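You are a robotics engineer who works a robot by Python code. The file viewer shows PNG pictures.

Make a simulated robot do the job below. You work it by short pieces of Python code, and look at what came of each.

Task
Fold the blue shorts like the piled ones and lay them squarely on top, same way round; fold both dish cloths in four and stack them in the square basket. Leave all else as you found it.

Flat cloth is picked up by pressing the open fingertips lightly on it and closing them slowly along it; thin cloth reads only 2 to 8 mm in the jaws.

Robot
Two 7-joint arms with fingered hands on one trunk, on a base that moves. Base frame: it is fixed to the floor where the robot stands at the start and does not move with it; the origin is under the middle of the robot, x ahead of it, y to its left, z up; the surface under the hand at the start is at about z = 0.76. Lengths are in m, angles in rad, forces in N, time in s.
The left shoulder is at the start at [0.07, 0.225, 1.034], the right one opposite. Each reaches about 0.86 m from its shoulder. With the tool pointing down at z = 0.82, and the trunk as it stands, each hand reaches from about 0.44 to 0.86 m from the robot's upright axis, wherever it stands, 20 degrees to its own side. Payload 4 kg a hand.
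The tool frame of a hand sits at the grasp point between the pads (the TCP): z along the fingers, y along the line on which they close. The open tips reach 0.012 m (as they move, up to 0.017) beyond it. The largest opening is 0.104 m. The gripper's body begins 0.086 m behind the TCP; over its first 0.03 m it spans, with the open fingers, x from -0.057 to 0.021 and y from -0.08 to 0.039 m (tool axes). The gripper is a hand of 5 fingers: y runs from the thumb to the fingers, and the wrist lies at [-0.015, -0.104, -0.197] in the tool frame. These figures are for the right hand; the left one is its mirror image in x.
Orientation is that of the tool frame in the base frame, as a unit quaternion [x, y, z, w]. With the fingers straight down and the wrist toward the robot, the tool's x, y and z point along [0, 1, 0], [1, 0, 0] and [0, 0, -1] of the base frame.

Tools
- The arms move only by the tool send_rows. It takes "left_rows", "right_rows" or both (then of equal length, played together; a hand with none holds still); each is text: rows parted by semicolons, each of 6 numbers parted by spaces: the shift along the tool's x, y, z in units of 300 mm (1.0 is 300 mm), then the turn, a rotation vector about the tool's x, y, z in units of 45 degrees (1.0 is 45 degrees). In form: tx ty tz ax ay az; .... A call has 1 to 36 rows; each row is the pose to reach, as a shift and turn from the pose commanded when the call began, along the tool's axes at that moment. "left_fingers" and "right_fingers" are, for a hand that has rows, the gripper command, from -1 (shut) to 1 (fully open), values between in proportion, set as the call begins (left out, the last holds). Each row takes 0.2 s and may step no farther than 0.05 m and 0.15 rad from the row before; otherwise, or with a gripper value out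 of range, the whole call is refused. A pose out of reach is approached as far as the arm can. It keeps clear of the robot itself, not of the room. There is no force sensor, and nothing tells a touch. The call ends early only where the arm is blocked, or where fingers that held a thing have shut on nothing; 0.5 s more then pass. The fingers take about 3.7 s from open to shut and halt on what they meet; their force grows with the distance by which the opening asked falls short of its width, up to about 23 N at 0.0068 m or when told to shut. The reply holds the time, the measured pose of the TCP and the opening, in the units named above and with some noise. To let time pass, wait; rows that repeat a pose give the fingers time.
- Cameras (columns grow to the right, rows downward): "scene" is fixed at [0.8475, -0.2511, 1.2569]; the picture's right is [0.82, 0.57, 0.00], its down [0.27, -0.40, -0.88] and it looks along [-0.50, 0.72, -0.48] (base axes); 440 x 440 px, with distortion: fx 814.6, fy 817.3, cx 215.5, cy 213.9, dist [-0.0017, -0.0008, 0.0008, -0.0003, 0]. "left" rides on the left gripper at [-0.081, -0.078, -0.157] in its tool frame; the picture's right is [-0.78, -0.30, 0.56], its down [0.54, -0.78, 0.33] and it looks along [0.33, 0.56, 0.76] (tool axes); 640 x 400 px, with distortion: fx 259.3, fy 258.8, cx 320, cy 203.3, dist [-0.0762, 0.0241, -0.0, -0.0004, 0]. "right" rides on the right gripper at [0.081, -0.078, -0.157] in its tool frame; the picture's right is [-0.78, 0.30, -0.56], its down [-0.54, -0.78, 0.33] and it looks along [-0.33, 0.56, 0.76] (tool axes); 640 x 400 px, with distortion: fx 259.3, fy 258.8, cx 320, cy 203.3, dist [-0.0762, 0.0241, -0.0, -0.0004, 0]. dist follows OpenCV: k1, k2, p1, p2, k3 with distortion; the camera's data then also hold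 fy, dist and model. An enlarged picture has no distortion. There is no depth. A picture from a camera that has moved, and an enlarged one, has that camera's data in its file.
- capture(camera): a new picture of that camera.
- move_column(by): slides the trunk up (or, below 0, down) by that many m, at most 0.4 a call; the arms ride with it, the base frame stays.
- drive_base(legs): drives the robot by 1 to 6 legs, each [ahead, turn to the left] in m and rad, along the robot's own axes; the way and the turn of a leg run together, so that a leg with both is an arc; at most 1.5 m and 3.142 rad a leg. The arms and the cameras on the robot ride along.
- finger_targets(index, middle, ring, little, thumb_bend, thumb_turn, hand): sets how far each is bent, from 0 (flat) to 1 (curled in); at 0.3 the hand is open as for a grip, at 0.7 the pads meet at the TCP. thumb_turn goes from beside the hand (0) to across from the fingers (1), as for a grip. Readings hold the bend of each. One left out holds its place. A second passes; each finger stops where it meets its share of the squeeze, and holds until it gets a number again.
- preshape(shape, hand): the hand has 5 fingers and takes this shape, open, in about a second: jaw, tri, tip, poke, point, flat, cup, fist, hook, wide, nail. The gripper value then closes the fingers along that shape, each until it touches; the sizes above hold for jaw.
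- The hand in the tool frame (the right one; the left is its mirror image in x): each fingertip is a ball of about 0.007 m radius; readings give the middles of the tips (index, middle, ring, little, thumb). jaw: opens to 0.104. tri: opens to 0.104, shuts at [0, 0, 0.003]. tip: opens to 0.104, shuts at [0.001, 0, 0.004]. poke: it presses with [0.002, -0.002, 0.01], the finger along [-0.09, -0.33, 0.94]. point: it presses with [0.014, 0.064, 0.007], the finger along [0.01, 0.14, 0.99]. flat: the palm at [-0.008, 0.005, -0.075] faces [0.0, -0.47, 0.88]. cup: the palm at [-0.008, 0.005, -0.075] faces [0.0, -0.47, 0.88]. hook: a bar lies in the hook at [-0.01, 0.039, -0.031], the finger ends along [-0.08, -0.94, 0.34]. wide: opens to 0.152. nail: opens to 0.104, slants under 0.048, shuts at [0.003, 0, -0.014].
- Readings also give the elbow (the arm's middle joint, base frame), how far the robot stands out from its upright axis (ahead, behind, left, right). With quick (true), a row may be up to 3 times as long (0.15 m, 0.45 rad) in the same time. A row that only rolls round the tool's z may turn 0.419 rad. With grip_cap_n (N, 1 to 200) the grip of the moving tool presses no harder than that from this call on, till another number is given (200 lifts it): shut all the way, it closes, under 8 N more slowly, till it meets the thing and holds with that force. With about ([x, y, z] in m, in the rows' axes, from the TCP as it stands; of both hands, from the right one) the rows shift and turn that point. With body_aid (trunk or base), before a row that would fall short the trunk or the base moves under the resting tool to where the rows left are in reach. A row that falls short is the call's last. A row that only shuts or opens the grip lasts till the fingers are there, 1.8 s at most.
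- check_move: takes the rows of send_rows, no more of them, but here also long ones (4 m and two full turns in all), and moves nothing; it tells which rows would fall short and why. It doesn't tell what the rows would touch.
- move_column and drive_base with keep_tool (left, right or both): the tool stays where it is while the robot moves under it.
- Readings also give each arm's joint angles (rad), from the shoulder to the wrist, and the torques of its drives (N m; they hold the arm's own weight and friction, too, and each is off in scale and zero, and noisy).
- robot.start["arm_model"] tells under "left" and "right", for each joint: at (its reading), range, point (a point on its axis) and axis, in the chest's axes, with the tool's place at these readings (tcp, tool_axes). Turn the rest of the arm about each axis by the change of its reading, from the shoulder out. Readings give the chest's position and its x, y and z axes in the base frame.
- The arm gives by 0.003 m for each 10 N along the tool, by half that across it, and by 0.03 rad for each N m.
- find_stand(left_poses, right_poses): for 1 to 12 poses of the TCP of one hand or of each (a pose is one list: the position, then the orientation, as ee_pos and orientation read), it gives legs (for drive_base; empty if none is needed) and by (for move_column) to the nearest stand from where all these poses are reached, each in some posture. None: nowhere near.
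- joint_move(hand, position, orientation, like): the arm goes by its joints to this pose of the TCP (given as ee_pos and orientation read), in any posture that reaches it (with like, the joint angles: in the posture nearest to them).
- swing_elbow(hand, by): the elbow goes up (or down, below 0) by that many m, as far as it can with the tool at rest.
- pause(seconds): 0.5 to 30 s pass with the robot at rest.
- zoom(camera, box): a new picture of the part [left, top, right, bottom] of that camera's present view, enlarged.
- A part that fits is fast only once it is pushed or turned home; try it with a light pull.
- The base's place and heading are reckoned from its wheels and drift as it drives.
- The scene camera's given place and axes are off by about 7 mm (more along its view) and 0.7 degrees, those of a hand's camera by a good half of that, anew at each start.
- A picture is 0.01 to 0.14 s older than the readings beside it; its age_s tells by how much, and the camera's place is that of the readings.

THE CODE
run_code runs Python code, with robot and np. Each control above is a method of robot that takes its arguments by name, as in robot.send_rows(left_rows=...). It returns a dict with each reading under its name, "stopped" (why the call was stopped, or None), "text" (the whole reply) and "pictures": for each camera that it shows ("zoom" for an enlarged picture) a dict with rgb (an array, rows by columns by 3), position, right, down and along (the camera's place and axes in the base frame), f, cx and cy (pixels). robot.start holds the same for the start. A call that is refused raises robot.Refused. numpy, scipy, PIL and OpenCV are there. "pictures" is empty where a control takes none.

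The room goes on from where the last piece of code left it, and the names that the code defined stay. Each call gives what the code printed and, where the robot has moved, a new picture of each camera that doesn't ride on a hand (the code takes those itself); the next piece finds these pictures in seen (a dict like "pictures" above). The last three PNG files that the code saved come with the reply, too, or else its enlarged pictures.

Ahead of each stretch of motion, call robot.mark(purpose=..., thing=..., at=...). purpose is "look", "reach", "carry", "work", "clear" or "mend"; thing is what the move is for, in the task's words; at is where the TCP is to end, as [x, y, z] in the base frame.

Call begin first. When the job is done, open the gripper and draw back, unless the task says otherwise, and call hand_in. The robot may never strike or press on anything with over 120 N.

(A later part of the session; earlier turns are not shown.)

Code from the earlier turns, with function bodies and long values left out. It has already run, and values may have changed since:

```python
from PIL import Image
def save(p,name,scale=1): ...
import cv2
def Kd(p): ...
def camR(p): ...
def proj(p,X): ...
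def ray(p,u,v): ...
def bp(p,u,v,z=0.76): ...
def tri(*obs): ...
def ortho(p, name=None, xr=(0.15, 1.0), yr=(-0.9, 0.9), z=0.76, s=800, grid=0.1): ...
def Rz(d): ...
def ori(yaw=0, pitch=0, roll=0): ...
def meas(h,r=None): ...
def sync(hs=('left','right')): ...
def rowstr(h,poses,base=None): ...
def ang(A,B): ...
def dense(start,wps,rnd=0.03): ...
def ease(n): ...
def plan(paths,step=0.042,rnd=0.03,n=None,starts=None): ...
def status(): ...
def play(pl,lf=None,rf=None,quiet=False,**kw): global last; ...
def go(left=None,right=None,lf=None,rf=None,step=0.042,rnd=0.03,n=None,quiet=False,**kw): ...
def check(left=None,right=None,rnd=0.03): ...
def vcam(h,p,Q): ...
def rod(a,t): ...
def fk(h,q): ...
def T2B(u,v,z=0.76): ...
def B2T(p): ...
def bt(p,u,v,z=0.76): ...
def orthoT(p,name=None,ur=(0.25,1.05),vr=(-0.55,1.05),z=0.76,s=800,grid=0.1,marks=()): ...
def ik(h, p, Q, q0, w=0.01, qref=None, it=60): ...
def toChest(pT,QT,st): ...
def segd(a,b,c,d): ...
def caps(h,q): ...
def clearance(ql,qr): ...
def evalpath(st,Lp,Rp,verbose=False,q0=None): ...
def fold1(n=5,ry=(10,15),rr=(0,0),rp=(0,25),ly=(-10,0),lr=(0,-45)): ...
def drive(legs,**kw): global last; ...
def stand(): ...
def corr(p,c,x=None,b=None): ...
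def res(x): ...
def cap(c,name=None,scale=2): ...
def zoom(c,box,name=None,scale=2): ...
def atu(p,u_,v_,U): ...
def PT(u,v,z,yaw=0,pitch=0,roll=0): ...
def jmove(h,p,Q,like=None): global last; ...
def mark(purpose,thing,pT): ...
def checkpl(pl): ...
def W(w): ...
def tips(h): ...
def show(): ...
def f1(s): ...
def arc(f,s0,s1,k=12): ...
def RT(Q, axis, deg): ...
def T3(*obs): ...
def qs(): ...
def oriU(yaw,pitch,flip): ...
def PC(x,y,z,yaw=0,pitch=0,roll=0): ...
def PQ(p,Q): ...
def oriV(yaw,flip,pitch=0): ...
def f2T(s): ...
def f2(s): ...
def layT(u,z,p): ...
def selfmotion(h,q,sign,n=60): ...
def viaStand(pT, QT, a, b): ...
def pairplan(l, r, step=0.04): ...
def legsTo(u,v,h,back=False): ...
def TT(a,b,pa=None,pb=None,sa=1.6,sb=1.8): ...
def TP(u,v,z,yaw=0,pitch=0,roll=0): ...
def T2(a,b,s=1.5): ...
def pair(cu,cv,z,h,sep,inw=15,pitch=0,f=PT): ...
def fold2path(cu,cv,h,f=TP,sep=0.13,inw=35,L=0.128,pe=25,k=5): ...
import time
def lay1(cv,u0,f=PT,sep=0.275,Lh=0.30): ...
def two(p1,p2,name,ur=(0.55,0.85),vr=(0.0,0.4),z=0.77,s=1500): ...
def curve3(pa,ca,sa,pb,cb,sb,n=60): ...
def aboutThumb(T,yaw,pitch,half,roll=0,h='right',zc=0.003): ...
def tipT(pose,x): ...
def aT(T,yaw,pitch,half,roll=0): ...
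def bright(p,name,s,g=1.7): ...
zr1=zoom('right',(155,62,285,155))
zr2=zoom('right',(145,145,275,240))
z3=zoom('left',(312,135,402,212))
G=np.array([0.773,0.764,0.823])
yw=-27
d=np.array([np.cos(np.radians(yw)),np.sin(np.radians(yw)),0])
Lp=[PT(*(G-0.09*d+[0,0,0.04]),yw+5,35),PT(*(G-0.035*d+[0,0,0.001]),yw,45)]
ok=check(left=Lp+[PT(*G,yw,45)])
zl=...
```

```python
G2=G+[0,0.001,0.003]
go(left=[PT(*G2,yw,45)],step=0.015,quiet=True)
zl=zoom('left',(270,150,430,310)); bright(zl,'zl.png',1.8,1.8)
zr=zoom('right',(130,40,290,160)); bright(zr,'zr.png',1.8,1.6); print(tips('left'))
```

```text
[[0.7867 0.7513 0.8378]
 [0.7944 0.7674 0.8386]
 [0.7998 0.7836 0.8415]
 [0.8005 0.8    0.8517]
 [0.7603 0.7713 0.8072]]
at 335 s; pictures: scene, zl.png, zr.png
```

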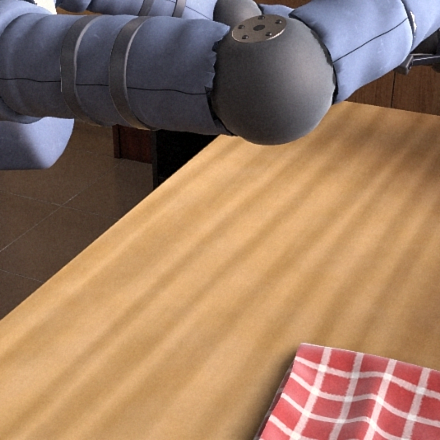

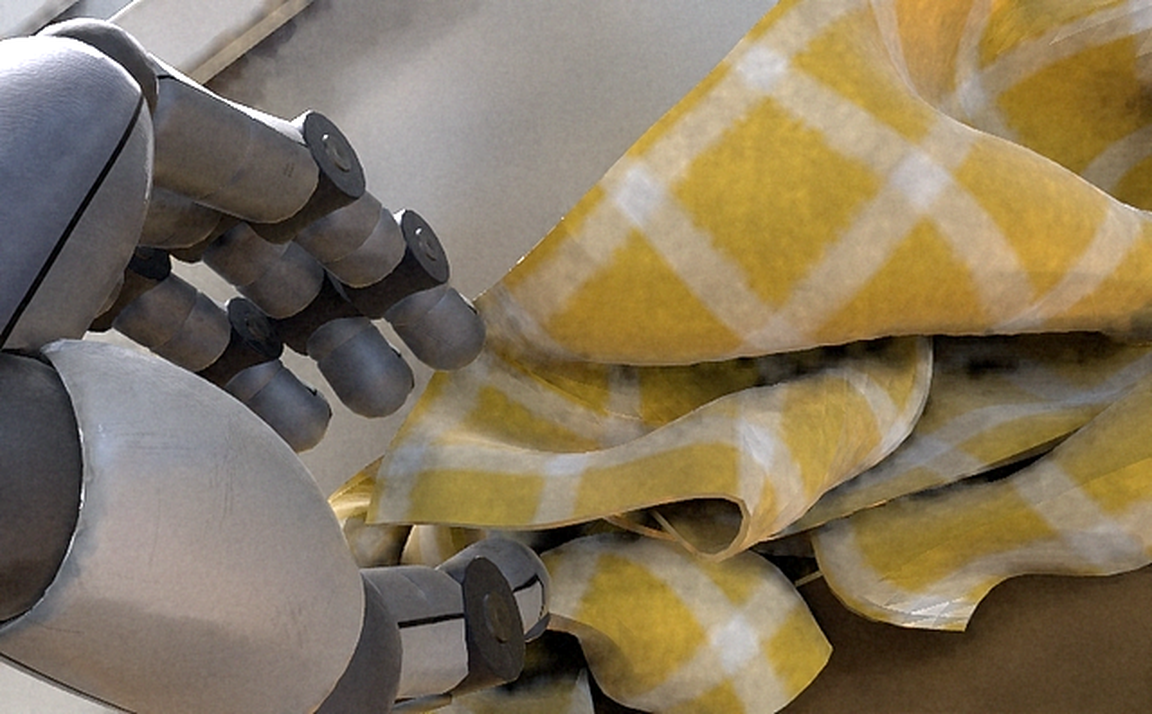

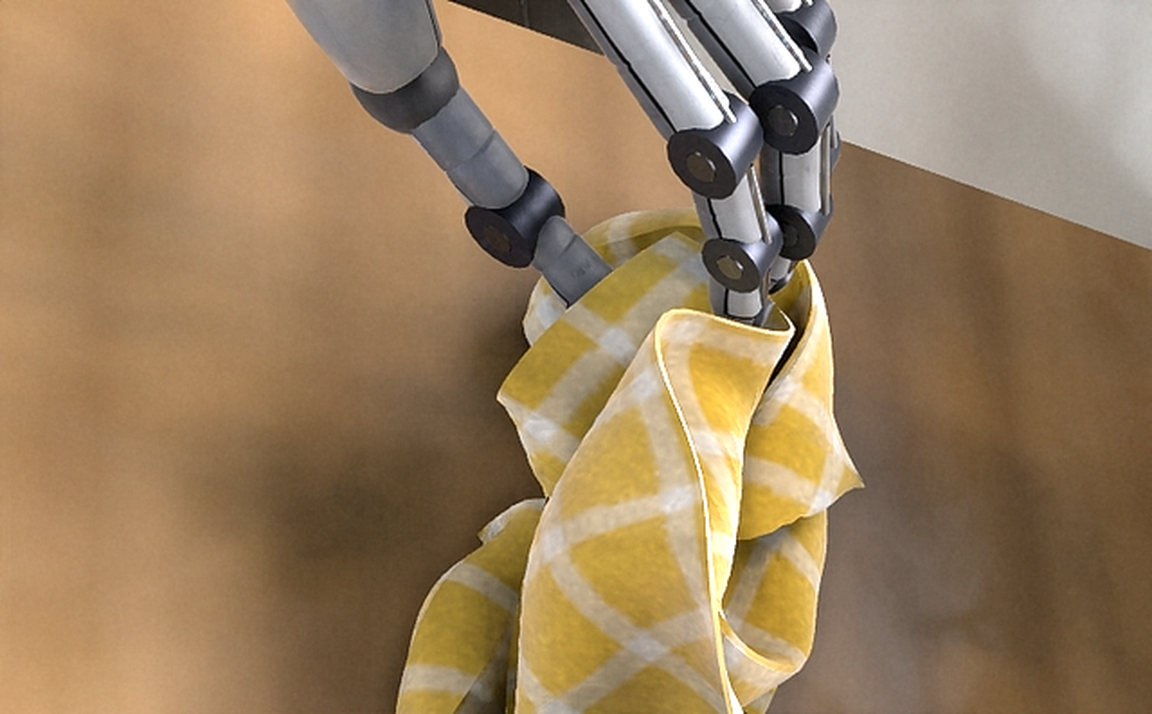

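```python
go(left=[PT(*G2,yw,45)],lf=-1,n=6,grip_cap_n=10,quiet=True)
z0=zoom('left',(270,150,430,310)); bright(z0,'z0.png',1.8,1.8)
mark('work','yellow dish cloth',(0.69,0.78,1.03))
Lp=[PT(0.765,0.772,0.87,-24,40),PT(0.73,0.785,0.96,-12,28),PT(0.69,0.78,1.04,0,18)]
ok=check(left=Lp)
if 'every row is in reach' in ok['text']:
    go(left=Lp,step=0.03)
    p1=cap('left',None); bright(p1,'l.png',1.5,1.4); p2=cap('right',None); bright(p2,'r.png',1.5,1.3)
```

```text
every row is in reach
left fingertips at the last pose, as now bent (base frame): [[0.567, 0.872, 1.036], [0.563, 0.888, 1.036], [0.555, 0.905, 1.039], [0.552, 0.92, 1.052], [0.557, 0.876, 1.034]]
left [0.5607 0.878  1.0397] err mm [-0.3  0.6 -0.3] ang 0.005 w 0.0 q [2.009, 0.562, -1.789, 1.276, 1.674, -0.766, 0.297] elb [0.093, 0.863, 1.15]
right [0.6928 0.618  0.9595] err mm [-0.4  0.7  0.2] ang 0.000 w 0.0372 q [1.684, 0.665, -1.356, 1.365, 1.447, -1.237, 0.246] elb [0.58, 0.231, 1.066]
t 340.3 base [0.057, 0.354, 0.647] chest [0.0598, 0.355, 1.0308] stopped None
at 341 s; pictures: scene, z0.png, l.png, r.png
```

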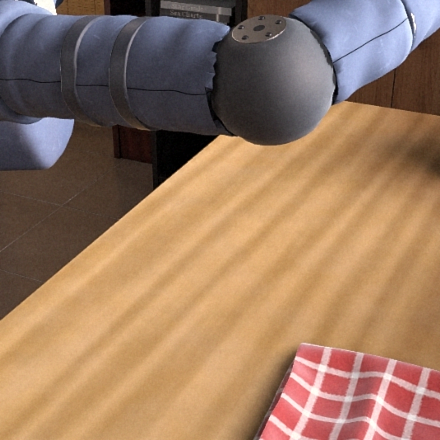

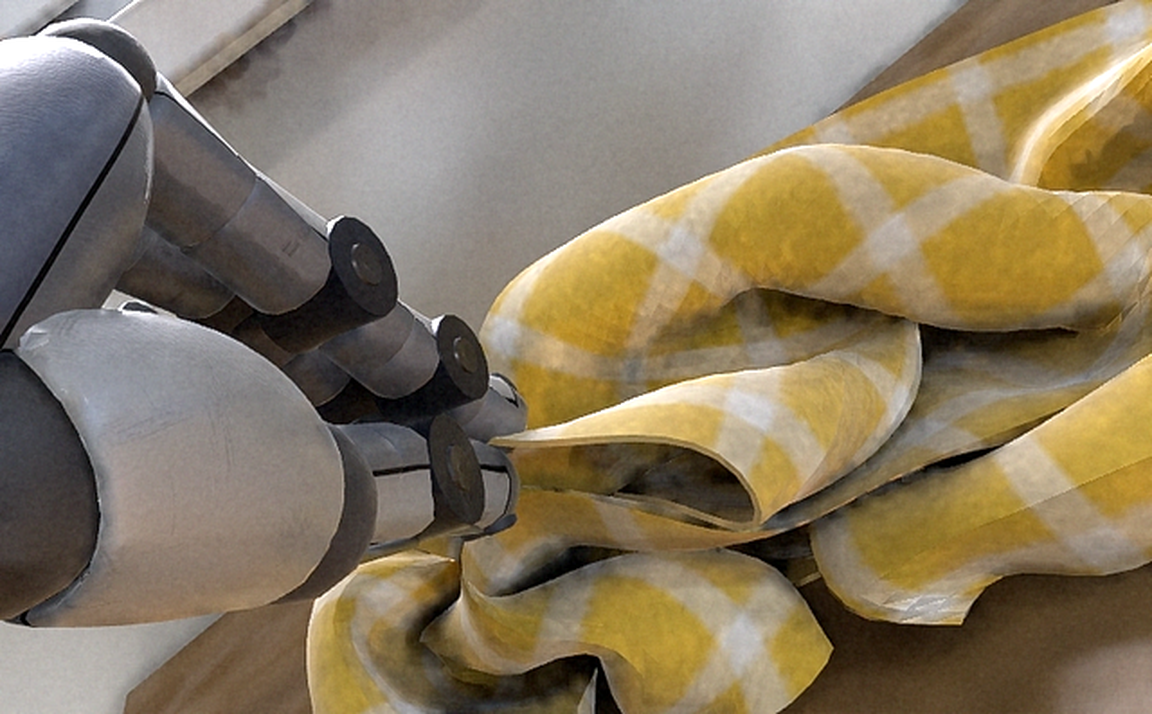

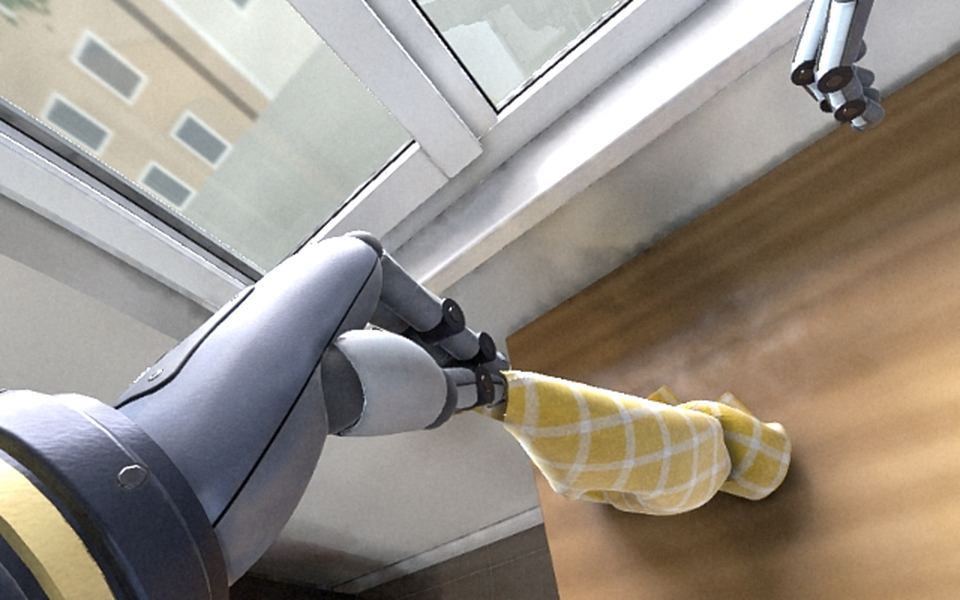

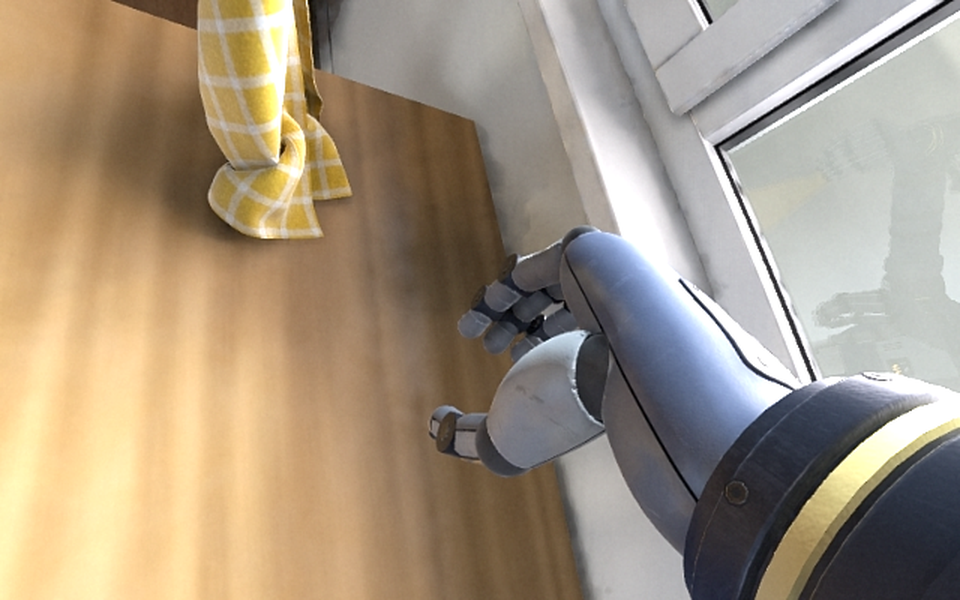

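```python
mark('work','yellow dish cloth',(0.62,0.70,1.24))
Lp=[PT(0.66,0.745,1.15,5,22),PT(0.62,0.70,1.24,8,28)]; Rp=[PT(0.76,0.47,0.98,65,12),PT(0.74,0.45,1.0,75,25)]
ok=check(left=Lp,right=Rp)
if 'every row is in reach' in ok['text']:
    go(left=Lp,right=Rp,step=0.035)
    p1=cap('left',None); bright(p1,'l.png',1.5,1.4); p2=cap('right',None); bright(p2,'r.png',1.5,1.3)
```

```text
every row is in reach
left fingertips at the last pose, as now bent (base frame): [[0.511, 0.783, 1.237], [0.506, 0.799, 1.237], [0.495, 0.815, 1.239], [0.488, 0.828, 1.251], [0.502, 0.786, 1.234]]
right fingertips at the last pose, as now bent (base frame): [[0.657, 0.585, 1.007], [0.674, 0.584, 1.007], [0.691, 0.581, 1.011], [0.705, 0.575, 1.023], [0.658, 0.537, 0.986]]
left [0.504  0.7885 1.2403] err mm [-0.2  1.   0.3] ang 0.006 w 0.0 q [2.412, 0.539, -1.752, 1.429, 1.597, -0.979, 0.686] elb [0.044, 0.818, 1.247]
right [0.6606 0.5595 1.    ] err mm [-0.9  0.4  0. ] ang 0.005 w 0.0372 q [1.473, 1.049, -1.121, 1.719, 1.752, -0.867, -0.185] elb [0.563, 0.106, 1.022]
t 343.0 base [0.057, 0.354, 0.647] chest [0.0598, 0.3546, 1.031] stopped None
at 344 s; pictures: scene, l.png, r.png
```

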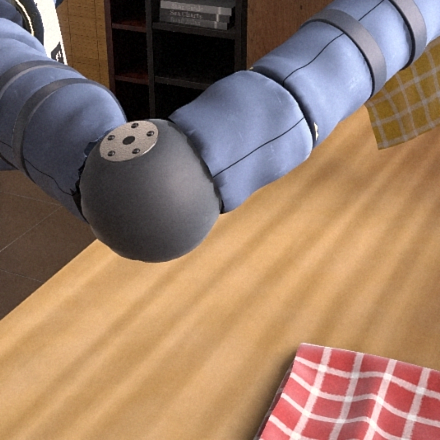

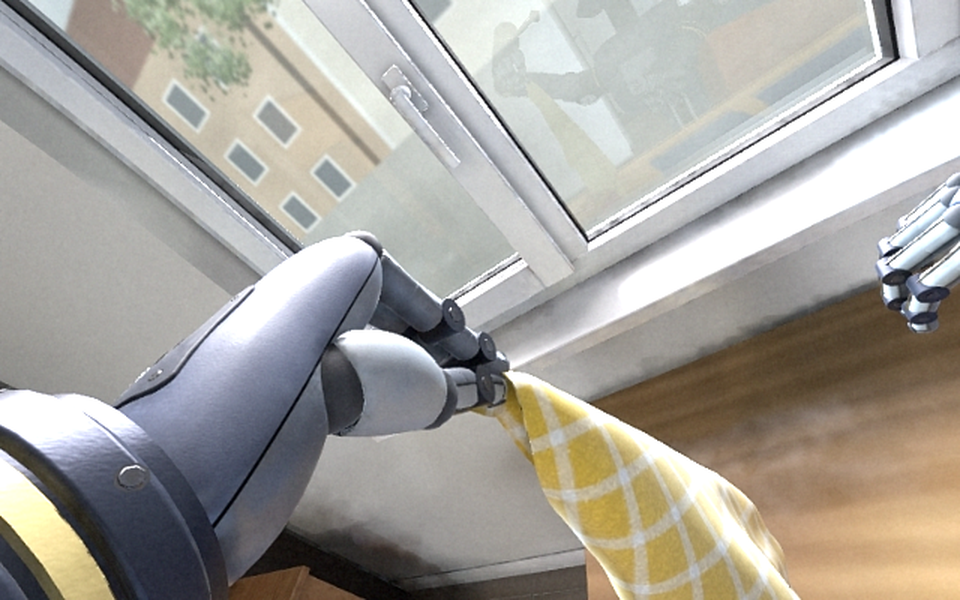

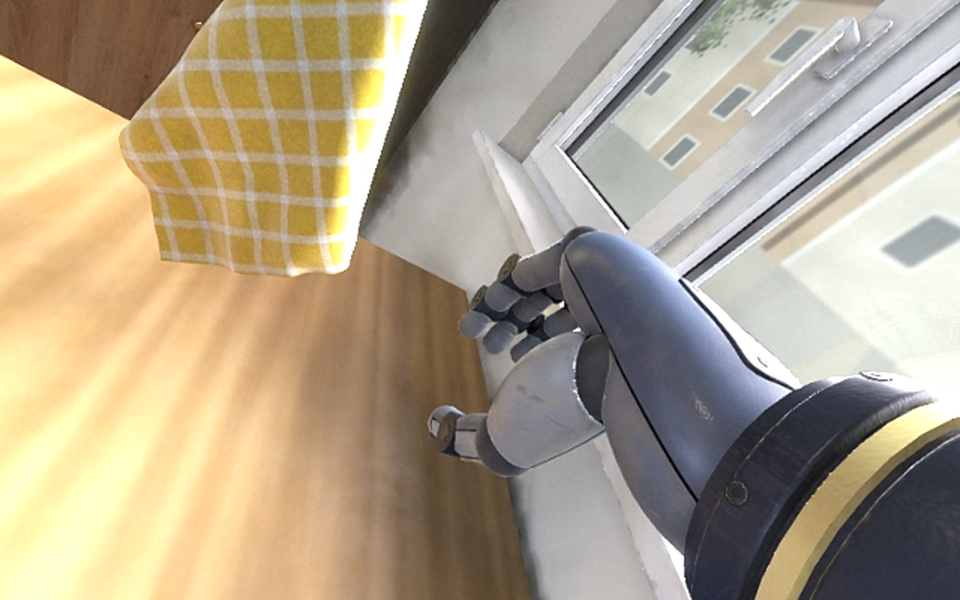

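```python
z1=zoom('left',(310,0,450,130)); I=Image.fromarray(np.clip((z1['rgb'].astype(float)-z1['rgb'].mean((0,1)))*5+128,0,255).astype(np.uint8)).resize((1024,635)); I.save('refl.png')
p1=cap('left',None); zl=zoom('left',(300,220,600,400)); bright(zl,'zl.png',1.6,1.4); p2=cap('right',None); bright(p2,'r.png',1.5,1.1); zs=zoom('scene',(330,20,440,170))
print(T3((p2,160/1.5,260/1.5),(seen['scene'] if False else corr(seen['scene'],'scene'),379,149)))
```

```text
(array([0.5762, 0.6487, 0.8014]), np.float64(0.0041))
at 346 s; pictures: refl.png, zl.png, r.png
```

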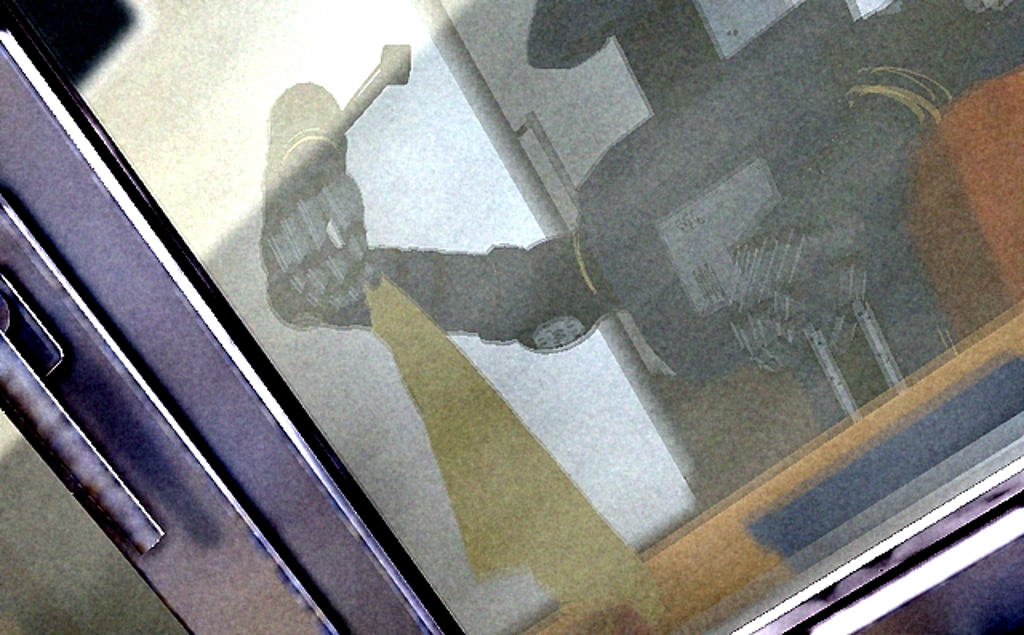

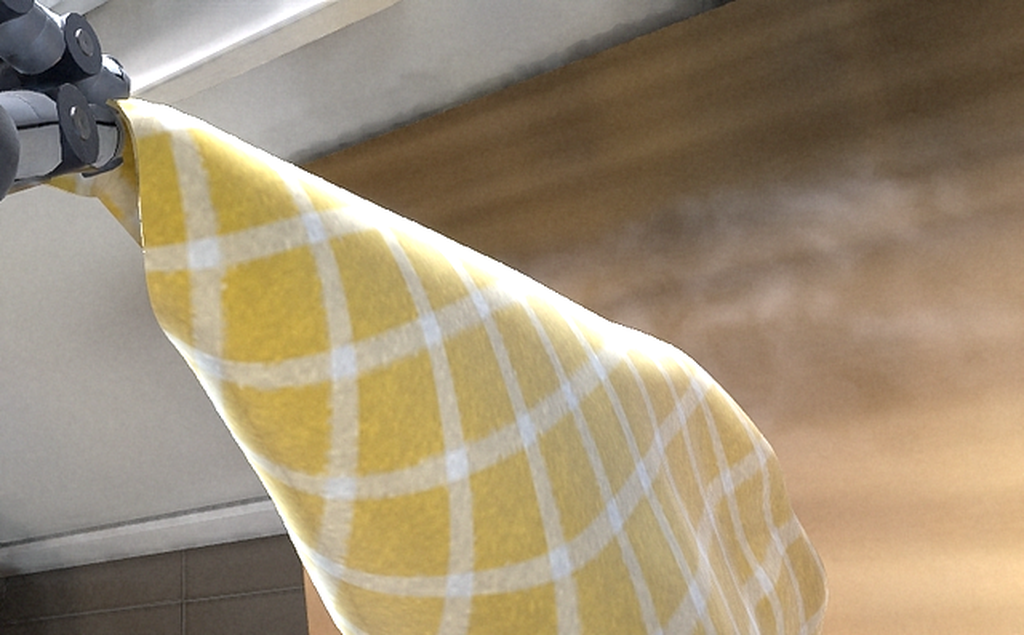

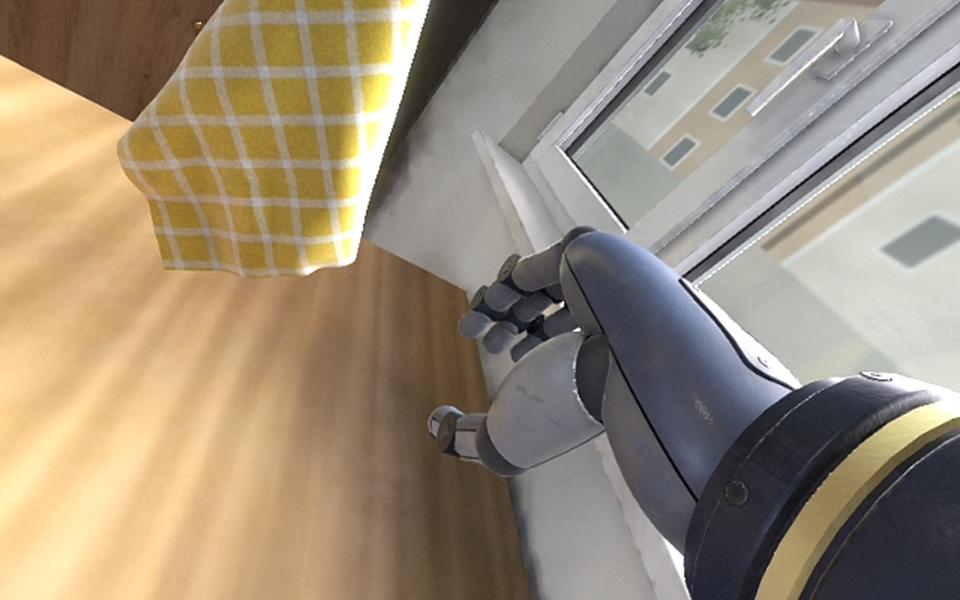

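```python
Lt=[TP(0.62,0.70,1.24,8,28),TP(0.66,0.68,1.23,0,15,35),TP(0.70,0.66,1.22,-10,0,70)]
def HS(u,v,z,head,down,f=PT):   # right hand, handshake pose: z along heading, tilted down; x up
    zz=np.array([np.cos(np.radians(head))*np.cos(np.radians(down)),np.sin(np.radians(head))*np.cos(np.radians(down)),-np.sin(np.radians(down))])
    y=np.array([np.sin(np.radians(head)),-np.cos(np.radians(head)),0]); Q=np.stack([np.cross(y,zz),y,zz],1)
    return PQ((u,v,z),Q) if f is PT else (np.array([u,v,z]),Q)
print(evalpath(stand(),Lt,[TP(0.74,0.45,1.0,75,25),TP(0.68,0.42,1.0,40,25,20),HS(0.62,0.52,0.92,60,35,TP)],True,qs()))
Lp=[PT(0.66,0.68,1.23,0,15,35),PT(0.70,0.66,1.22,-10,0,70)]
ok=check(left=Lp)
```

```text
[ 2.21  0.55 -1.43  1.43  1.4  -1.16  0.67] [ 1.42  1.03 -1.04  1.71  1.72 -0.91 -0.18] 0.000 0.000 clr 0.301 0.291
[ 2.23  0.22 -1.48  1.16  1.26 -1.38  0.18] [ 1.43  1.22 -1.09  2.21  1.08 -0.97  1.11] 0.000 0.000 clr 0.179 0.249
[ 2.19 -0.03 -1.62  1.08  0.9  -1.46 -0.05] [ 1.19  0.54 -1.23  2.3   0.24 -1.97  2.58] 0.000 0.000 clr 0.087 0.149
[0.    0.087 0.149 1.077]
every row is in reach
left fingertips at the last pose, as now bent (base frame): [[0.593, 0.763, 1.211], [0.591, 0.769, 1.228], [0.588, 0.771, 1.246], [0.591, 0.764, 1.264], [0.584, 0.764, 1.217]]
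at 346 s; pictures: scene
```

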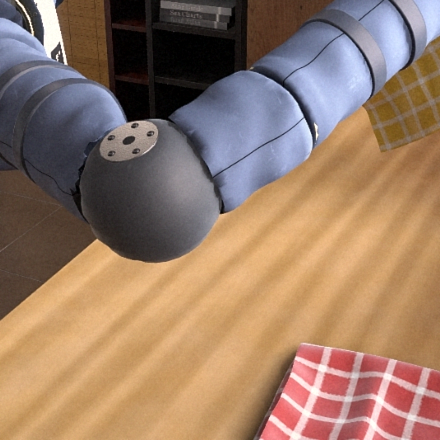

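```python
Lp=[PT(0.68,0.69,1.23,2,15,35),PT(0.74,0.69,1.22,-6,0,68)]; Rp=[PT(0.73,0.42,0.995,60,25,10),PT(0.70,0.40,0.98,35,35,25)]
print(evalpath(stand(),[TP(0.74,0.69,1.22,-6,0,68)],[TP(0.70,0.40,0.98,35,35,25)],True,qs()))
pl=pairplan(Lp,Rp,0.035); ok=checkpl(pl)
if 'every row is in reach' in ok['text']:
    mark('work','yellow dish cloth',(0.74,0.69,1.22))
    play(pl)
    p1=cap('left',None); bright(p1,'l.png',1.5,1.2); p2=cap('right',None); bright(p2,'r.png',1.5,1.1)
```

```text
[ 2.13 -0.18 -1.61  0.69  0.88 -1.36 -0.18] [ 1.25  1.34 -1.09  2.31  0.64 -0.83  1.49] 0.000 0.000 clr 0.172 0.187
[0.    0.172 0.187 0.688]
every row is in reach
left fingertips at the last pose, as now bent (base frame): [[0.628, 0.799, 1.211], [0.625, 0.806, 1.228], [0.622, 0.807, 1.246], [0.626, 0.802, 1.264], [0.619, 0.8, 1.217]]
right fingertips at the last pose, as now bent (base frame): [[0.646, 0.521, 0.993], [0.656, 0.51, 0.986], [0.667, 0.496, 0.982], [0.674, 0.48, 0.986], [0.609, 0.495, 0.964]]
left [0.6243 0.7973 1.2198] err mm [-0.   1.1 -0.2] ang 0.002 w 0.0 q [2.218, -0.195, -1.862, 0.682, 1.133, -1.272, -0.136] elb [0.235, 0.666, 1.22]
right [0.6293 0.5045 0.9803] err mm [-0.4  1.   0.3] ang 0.005 w 0.0372 q [1.265, 1.344, -1.105, 2.309, 0.63, -0.826, 1.499] elb [0.515, 0.02, 1.012]
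t 350.2 base [0.057, 0.354, 0.647] chest [0.0599, 0.3546, 1.0309] stopped None
at 351 s; pictures: scene, l.png, r.png
```

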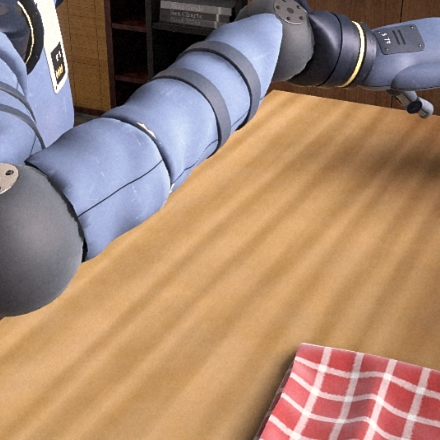

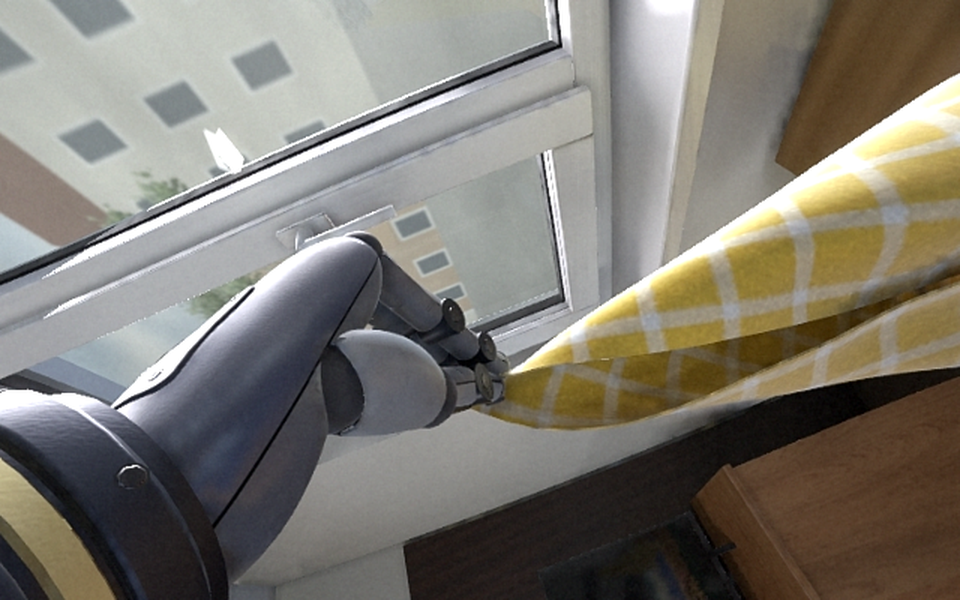

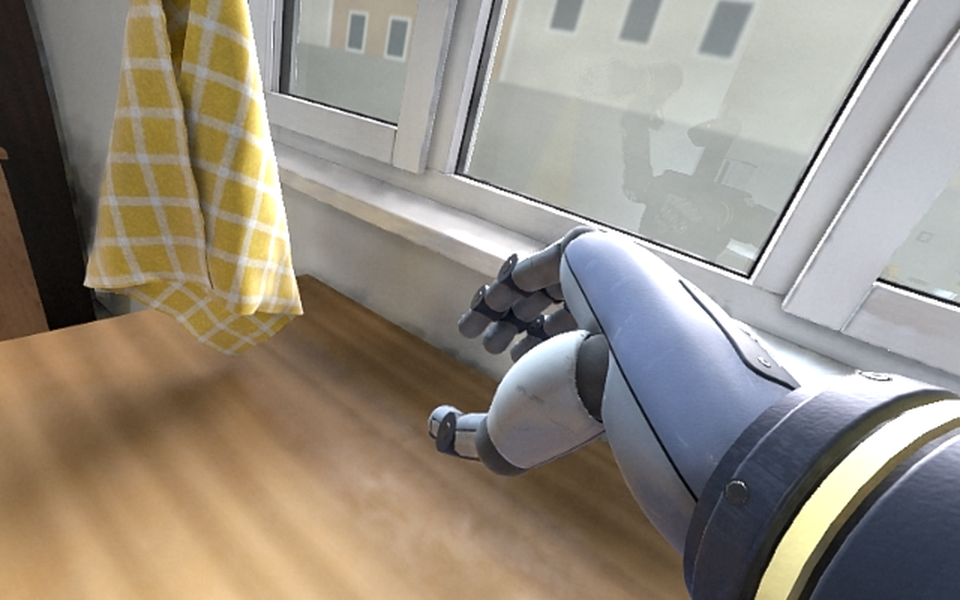

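```python
za=zoom('right',(40,100,230,250)); bright(za,'za.png',1.8,1.2)
time.sleep(1.0)
zb=zoom('right',(40,100,230,250)); bright(zb,'zb.png',1.8,1.2)
zl=zoom('left',(460,40,640,290)); bright(zl,'zl.png',1.6,1.3)
```

```text
at 354 s; pictures: za.png, zb.png, zl.png
```

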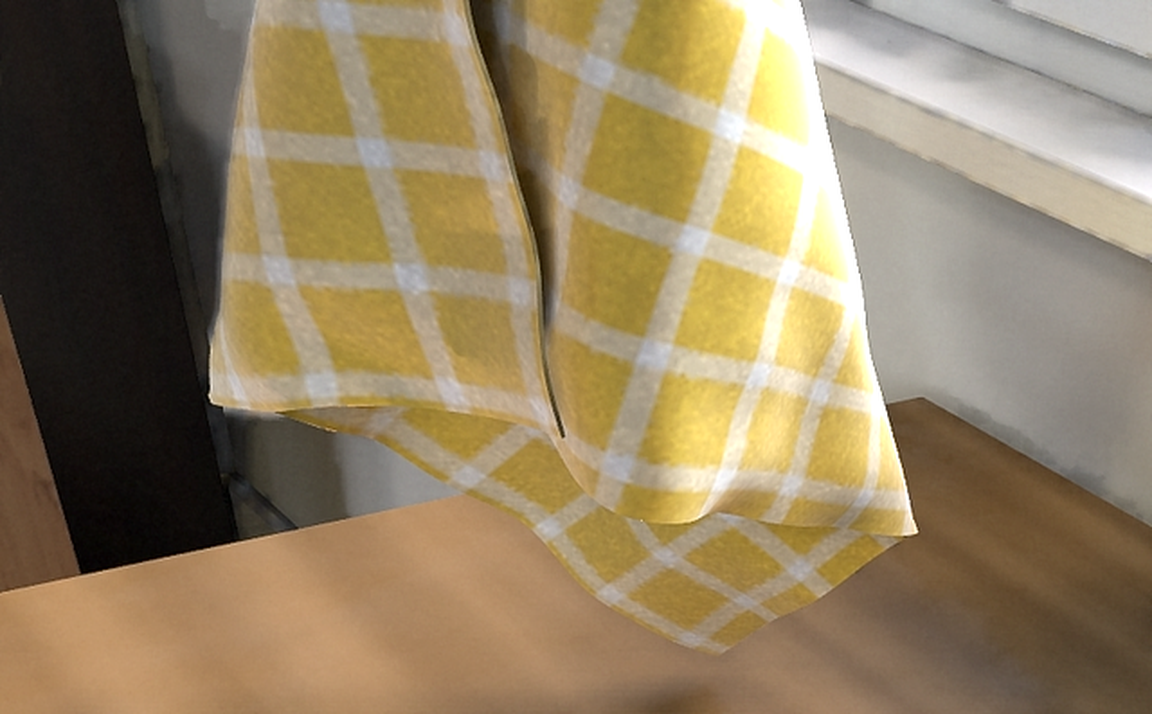

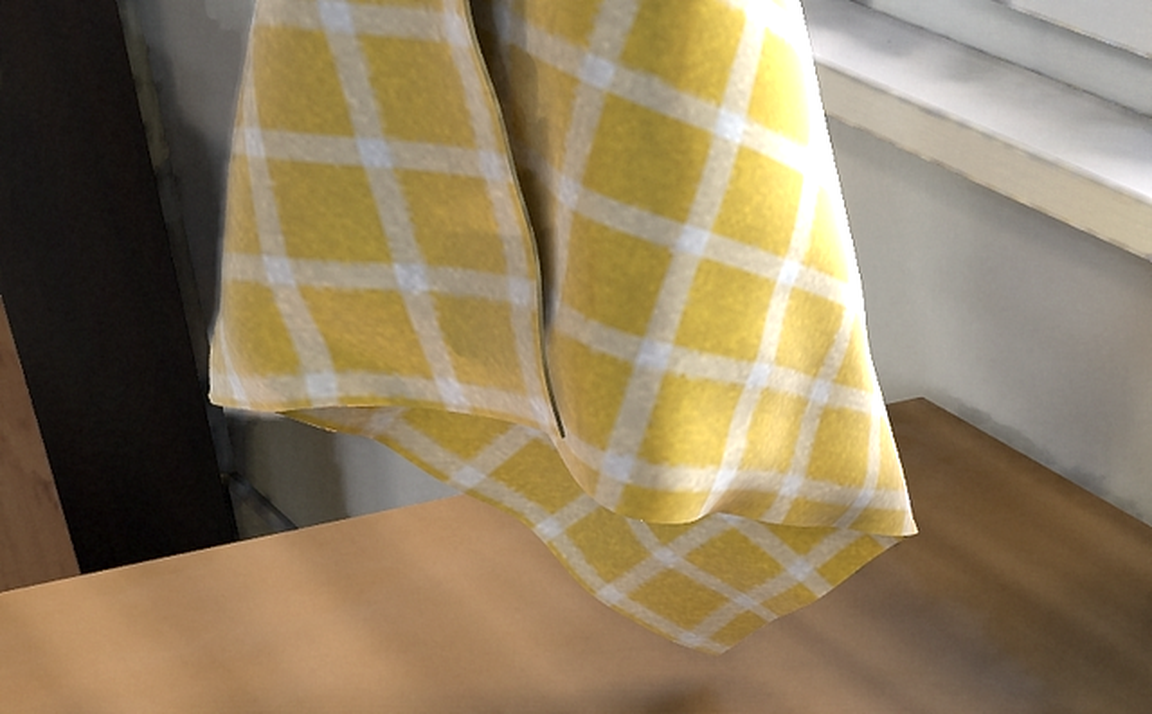

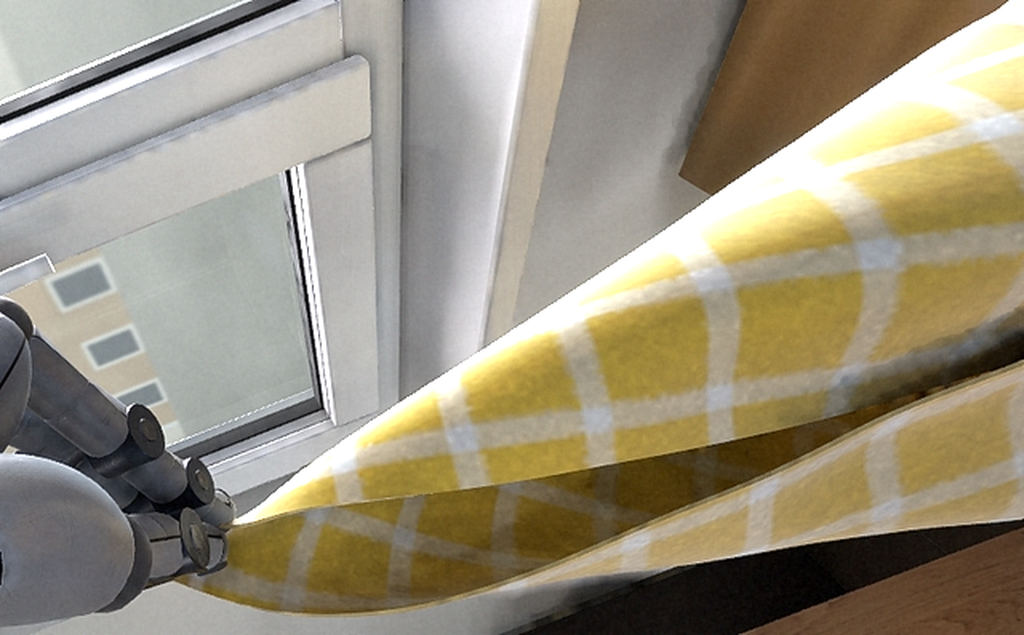

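```python
def ray(p,x,y):
    P=B2T(p['position']); X=B2T(bp(p,x,y,0.0)) ; d=X-P; d/=np.linalg.norm(d)
    if d@B2T(p['along'])<0: d=-d
    return P,d
P,d1=ray(zb,520/1.8,295/1.8); _,d2=ray(zb,493/1.8,167/1.8); _,d0=ray(zb,563/1.8,437/1.8)
a=np.arccos(d1@d2); print(P,d0,a,'range',0.031/a*np.sqrt(1-d1[2]**2))
for r in (0.27,0.29,0.31,0.33): print(r,np.round(P+d0*r,3),np.round(np.linalg.norm(P+d0*r-B2T(meas('left')[0])),3))
L0=TP(0.74,0.69,1.22,-6,0,68)
print(evalpath(stand(),[L0]*3,[HS(0.76,0.48,0.95,85,25,TP),HS(0.775,0.56,0.92,120,25,TP),HS(0.70,0.66,0.91,130,20,TP)],True,qs()))
```

```text
Traceback (most recent call last):
  File "code2", line 20, in bp
    r=ray(p,u,v); o=np.array(p['position']); return o+r*(z-o[2])/r[2]
  File "code155", line 2, in ray
    P=B2T(p['position']); X=B2T(bp(p,x,y,0.0)) ; d=X-P; d/=np.linalg.norm(d)
  File "code9", line 4, in B2T
    def B2T(p): return Rz(-TH)@np.array(p,float)
                       ~~^^^^^
  File "code4", line 5, in Rz
    def Rz(d): return Rot.from_euler('z',d,degrees=True).as_matrix()
                      ~~~~~~~~~~~~~~^^^^^^^^^^^^^^^^^^^^
RecursionError: maximum recursion depth exceeded
at 354 s; pictures: none, as the robot has not moved
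```

```python
def ray(p,u,v):
    K,d=Kd(p); n=cv2.undistortPointsIter(np.array([[[u,v]]],float),K,d,None,None,(3,100,1e-9))[0,0]
    r=camR(p).T@np.array([n[0],n[1],1.]); return r/np.linalg.norm(r)
def rayT(p,x,y): return B2T(p['position']),B2T(ray(p,x,y))
Pc,d1=rayT(zb,520/1.8,295/1.8); _,d2=rayT(zb,493/1.8,167/1.8); _,d0=rayT(zb,563/1.8,437/1.8)
a=np.arccos(d1@d2); print(Pc,d0,a,'range',0.031/a*np.sqrt(1-d1[2]**2))
for r in (0.27,0.29,0.31,0.33,0.35): print(r,np.round(Pc+d0*r,3),np.round(np.linalg.norm(Pc+d0*r-B2T(meas('left')[0])),3))
L0=TP(0.74,0.69,1.22,-6,0,68)
print(evalpath(stand(),[L0]*3,[HS(0.76,0.48,0.95,85,25,TP),HS(0.775,0.56,0.92,120,25,TP),HS(0.70,0.66,0.91,130,20,TP)],True,qs()))
```

```text
[0.5506 0.3416 1.0875] [ 0.3703  0.8167 -0.4426] 0.08247312630462046 range 0.3514071481365541
0.27 [0.651 0.562 0.968] 0.297
0.29 [0.658 0.578 0.959] 0.296
0.31 [0.665 0.595 0.95 ] 0.296
0.33 [0.673 0.611 0.941] 0.297
0.35 [0.68  0.627 0.933] 0.3
[ 2.11 -0.18 -1.58  0.69  0.84 -1.37 -0.19] [ 0.95  0.98 -0.83  2.    0.62 -0.86  2.02] 0.000 0.000 clr 0.126 0.189
[ 2.09 -0.18 -1.52  0.69  0.79 -1.38 -0.21] [ 1.11  0.71 -0.92  1.34  1.8  -0.72  0.62] 0.000 0.000 clr 0.149 0.190
[ 2.09 -0.18 -1.52  0.69  0.78 -1.39 -0.21] [ 1.04  0.43 -0.82  1.27  1.73 -0.77  0.57] 0.000 0.000 clr 0.120 0.191
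[0.    0.12  0.189 0.688]
at 354 s; pictures: none, as the robot has not moved
```

```python
Rp=[HS(0.76,0.46,0.96,90,25),HS(0.765,0.535,0.94,125,20)]
ok=check(right=Rp)
if 'every row is in reach' in ok['text']:
    mark('reach','yellow dish cloth',(0.69,0.63,0.94))
    go(right=Rp,step=0.04)
    p2=cap('right',None); bright(p2,'r.png',1.5,1.1)
    zc=zoom('right',(120,60,360,330)); bright(zc,'zc.png',1.8,1.2)
```

```text
every row is in reach
right fingertips at the last pose, as now bent (base frame): [[0.687, 0.67, 0.944], [0.691, 0.665, 0.928], [0.698, 0.659, 0.914], [0.71, 0.648, 0.905], [0.651, 0.631, 0.939]]
left [0.6244 0.7973 1.2197] err mm [ 0.1  1.1 -0.3] ang 0.002 w 0.0 q [2.218, -0.195, -1.862, 0.682, 1.133, -1.272, -0.136] elb [0.235, 0.667, 1.22]
right [0.6713 0.6477 0.9399] err mm [-1.7  0.8 -0.1] ang 0.005 w 0.0372 q [1.157, 0.794, -0.998, 1.339, 2.133, -0.738, 0.415] elb [0.568, 0.177, 0.943]
t 357.1 base [0.057, 0.354, 0.647] chest [0.0599, 0.3546, 1.0311] stopped None
at 357 s; pictures: scene, r.png, zc.png
```

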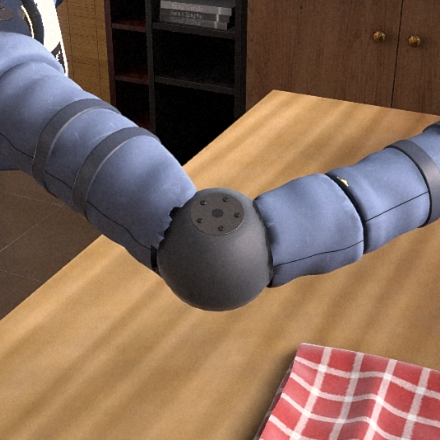

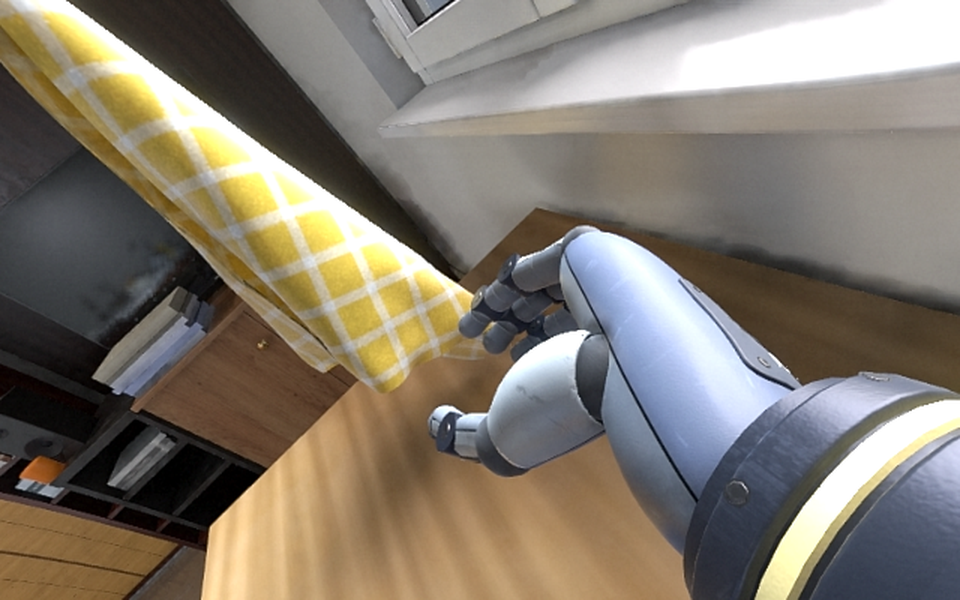

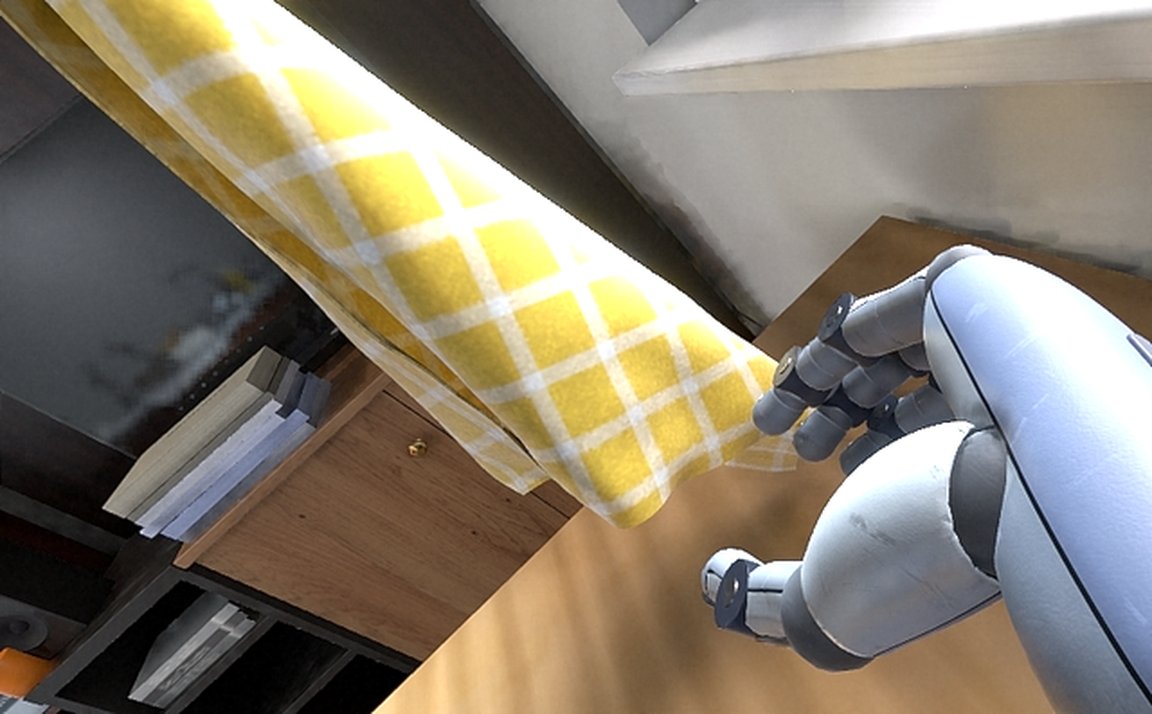

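```python
print('A hem'); curve3(zb,[(478,45),(505,150),(535,260),(545,350),(563,437)],1.8,zc,[(200,200),(270,255),(330,295),(400,350),(450,395),(500,425),(530,455),(570,490)],1.8)
for nm,a,b in [('bulge bottom x',(618,465),(607,500)),('b2',(655,355),(570,450)),('b3',(692,240),(530,385)),('b4',(732,127),(475,320)),('r1',(758,380),(635,420)),('r2',(790,270),(600,355)),('C',(722,654),(795,468)),('A left',(212,403),(522,492))]:
    print(nm,T3((zb,a[0]/1.8,a[1]/1.8),(zc,b[0]/1.8,b[1]/1.8)))
print(B2T(zc['position']))
zd=zoom('right',(170,180,290,270)); bright(zd,'zd.png',1.8,1.2)
```

```text
A hem
(478, 45) [398. 348.] [0.6938 0.6828 1.0101] 0.0001
(505, 150) [446. 391.] [0.6936 0.6739 0.9873] 0.0003
(535, 260) [503. 428.] [0.6963 0.67   0.9604] 0.0002
(545, 350) [542. 465.] [0.6946 0.6648 0.9379] 0.0003
(563, 437) [570. 490.] [0.6941 0.6595 0.9183] 0.0027
bulge bottom x (array([0.7029, 0.6502, 0.9092]), np.float64(0.0003))
b2 (array([0.7114, 0.6462, 0.9418]), np.float64(0.0004))
b3 (array([0.7218, 0.6466, 0.9731]), np.float64(0.0011))
b4 (array([0.7285, 0.6399, 1.0057]), np.float64(0.0023))
r1 (array([0.7385, 0.6456, 0.9302]), np.float64(0.0009))
r2 (array([0.7488, 0.6472, 0.9619]), np.float64(0.001))
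C (array([0.7758, 0.7305, 0.7704]), np.float64(0.0019))
A left (array([0.6529, 0.7504, 0.8946]), np.float64(0.0013))
[0.7671 0.3911 1.0675]
at 357 s; pictures: zd.png
```

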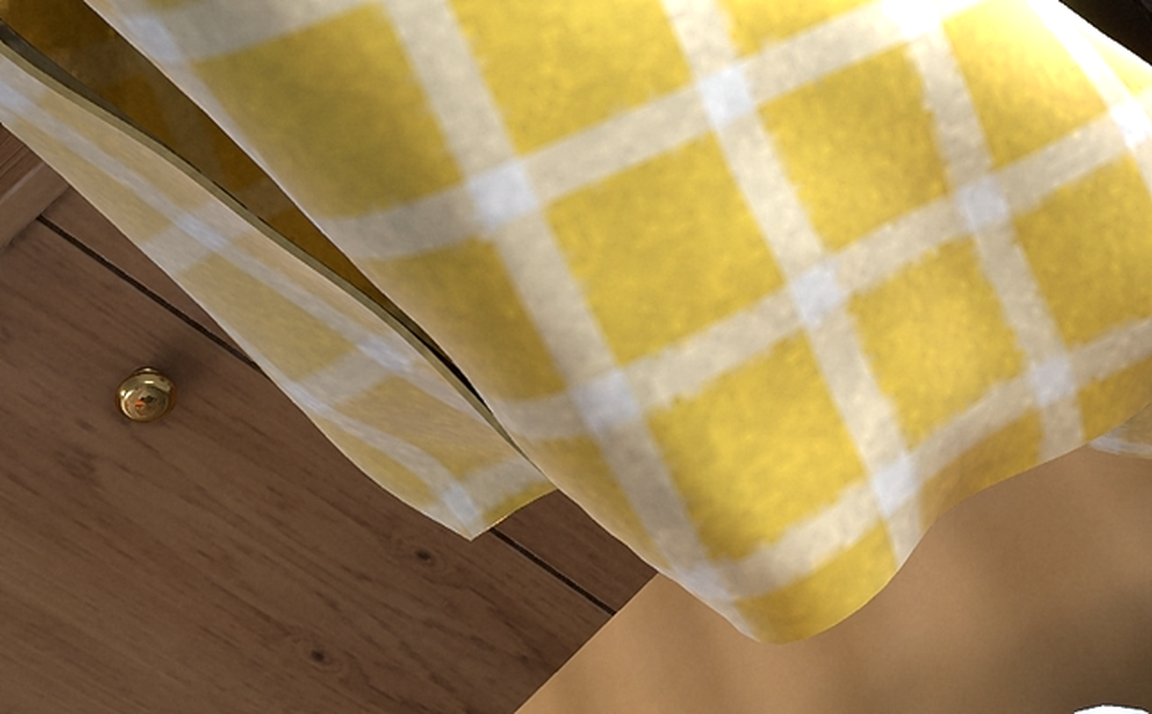

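```python
print(evalpath(stand(),[L0]*4,[HS(0.71,0.58,1.0,95,15,TP),HS(0.687,0.635,1.02,85,15,TP),HS(0.678,0.702,1.02,85,15,TP),HS(0.678,0.68,0.93,85,15,TP)],True,qs()))
Rp=[HS(0.715,0.575,0.995,98,15),HS(0.687,0.635,1.02,87,15)]
ok=check(right=Rp+[HS(0.685,0.675,1.02,87,15),HS(0.678,0.702,1.02,87,15),HS(0.678,0.68,0.93,87,15)],rnd=0.02)
if 'every row is in reach' in ok['text']:
    mark('reach','yellow dish cloth',(0.678,0.702,1.02))
    go(right=Rp,rf=W(0.026),step=0.035)
    zc=zoom('right',(130,90,370,340)); bright(zc,'zc.png',1.8,1.2); p1=cap('left',None); bright(p1,'l.png',1.5,1.2); print(tips('right'))
```

```text
[ 2.11 -0.18 -1.58  0.69  0.84 -1.37 -0.19] [ 1.03  0.73 -0.85  1.94  0.6  -0.8   2.04] 0.000 0.000 clr 0.057 0.189
[ 2.09 -0.18 -1.52  0.69  0.79 -1.38 -0.21] [ 0.92  0.32 -0.66  1.94  0.23 -1.2   1.99] 0.000 0.000 clr 0.020 0.191
[ 2.09 -0.18 -1.52  0.69  0.78 -1.39 -0.21] [ 0.95  0.11 -0.67  1.76  0.09 -1.18  1.96] 0.000 0.000 clr 0.041 0.191
[ 2.09 -0.18 -1.52  0.69  0.78 -1.39 -0.21] [ 0.68  0.14 -0.63  1.81 -0.01 -1.01  1.9 ] 0.000 0.000 clr 0.108 0.191
[0.    0.02  0.189 0.689]
every row is in reach
right fingertips at the last pose, as now bent (base frame): [[0.589, 0.785, 0.935], [0.59, 0.781, 0.918], [0.592, 0.773, 0.903], [0.594, 0.758, 0.892], [0.537, 0.777, 0.929]]
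left [0.6243 0.7975 1.2196] err mm [-0.   1.3 -0.4] ang 0.002 w 0.0 q [2.218, -0.195, -1.862, 0.682, 1.133, -1.272, -0.136] elb [0.235, 0.667, 1.22]
right [0.5799 0.7347 1.0198] err mm [-0.6  1.1 -0.2] ang 0.004 w 0.027 q [1.22, 0.574, -1.056, 1.93, 0.335, -1.058, 2.375] elb [0.568, 0.252, 0.942]
t 359.4 base [0.057, 0.354, 0.647] chest [0.0598, 0.3548, 1.0311] stopped None
[[0.7064 0.641  1.0238]
 [0.7068 0.6357 1.0083]
 [0.7062 0.6272 0.9932]
 [0.708  0.6123 0.9819]
 [0.6656 0.6396 1.0193]]
at 360 s; pictures: scene, zc.png, l.png
```

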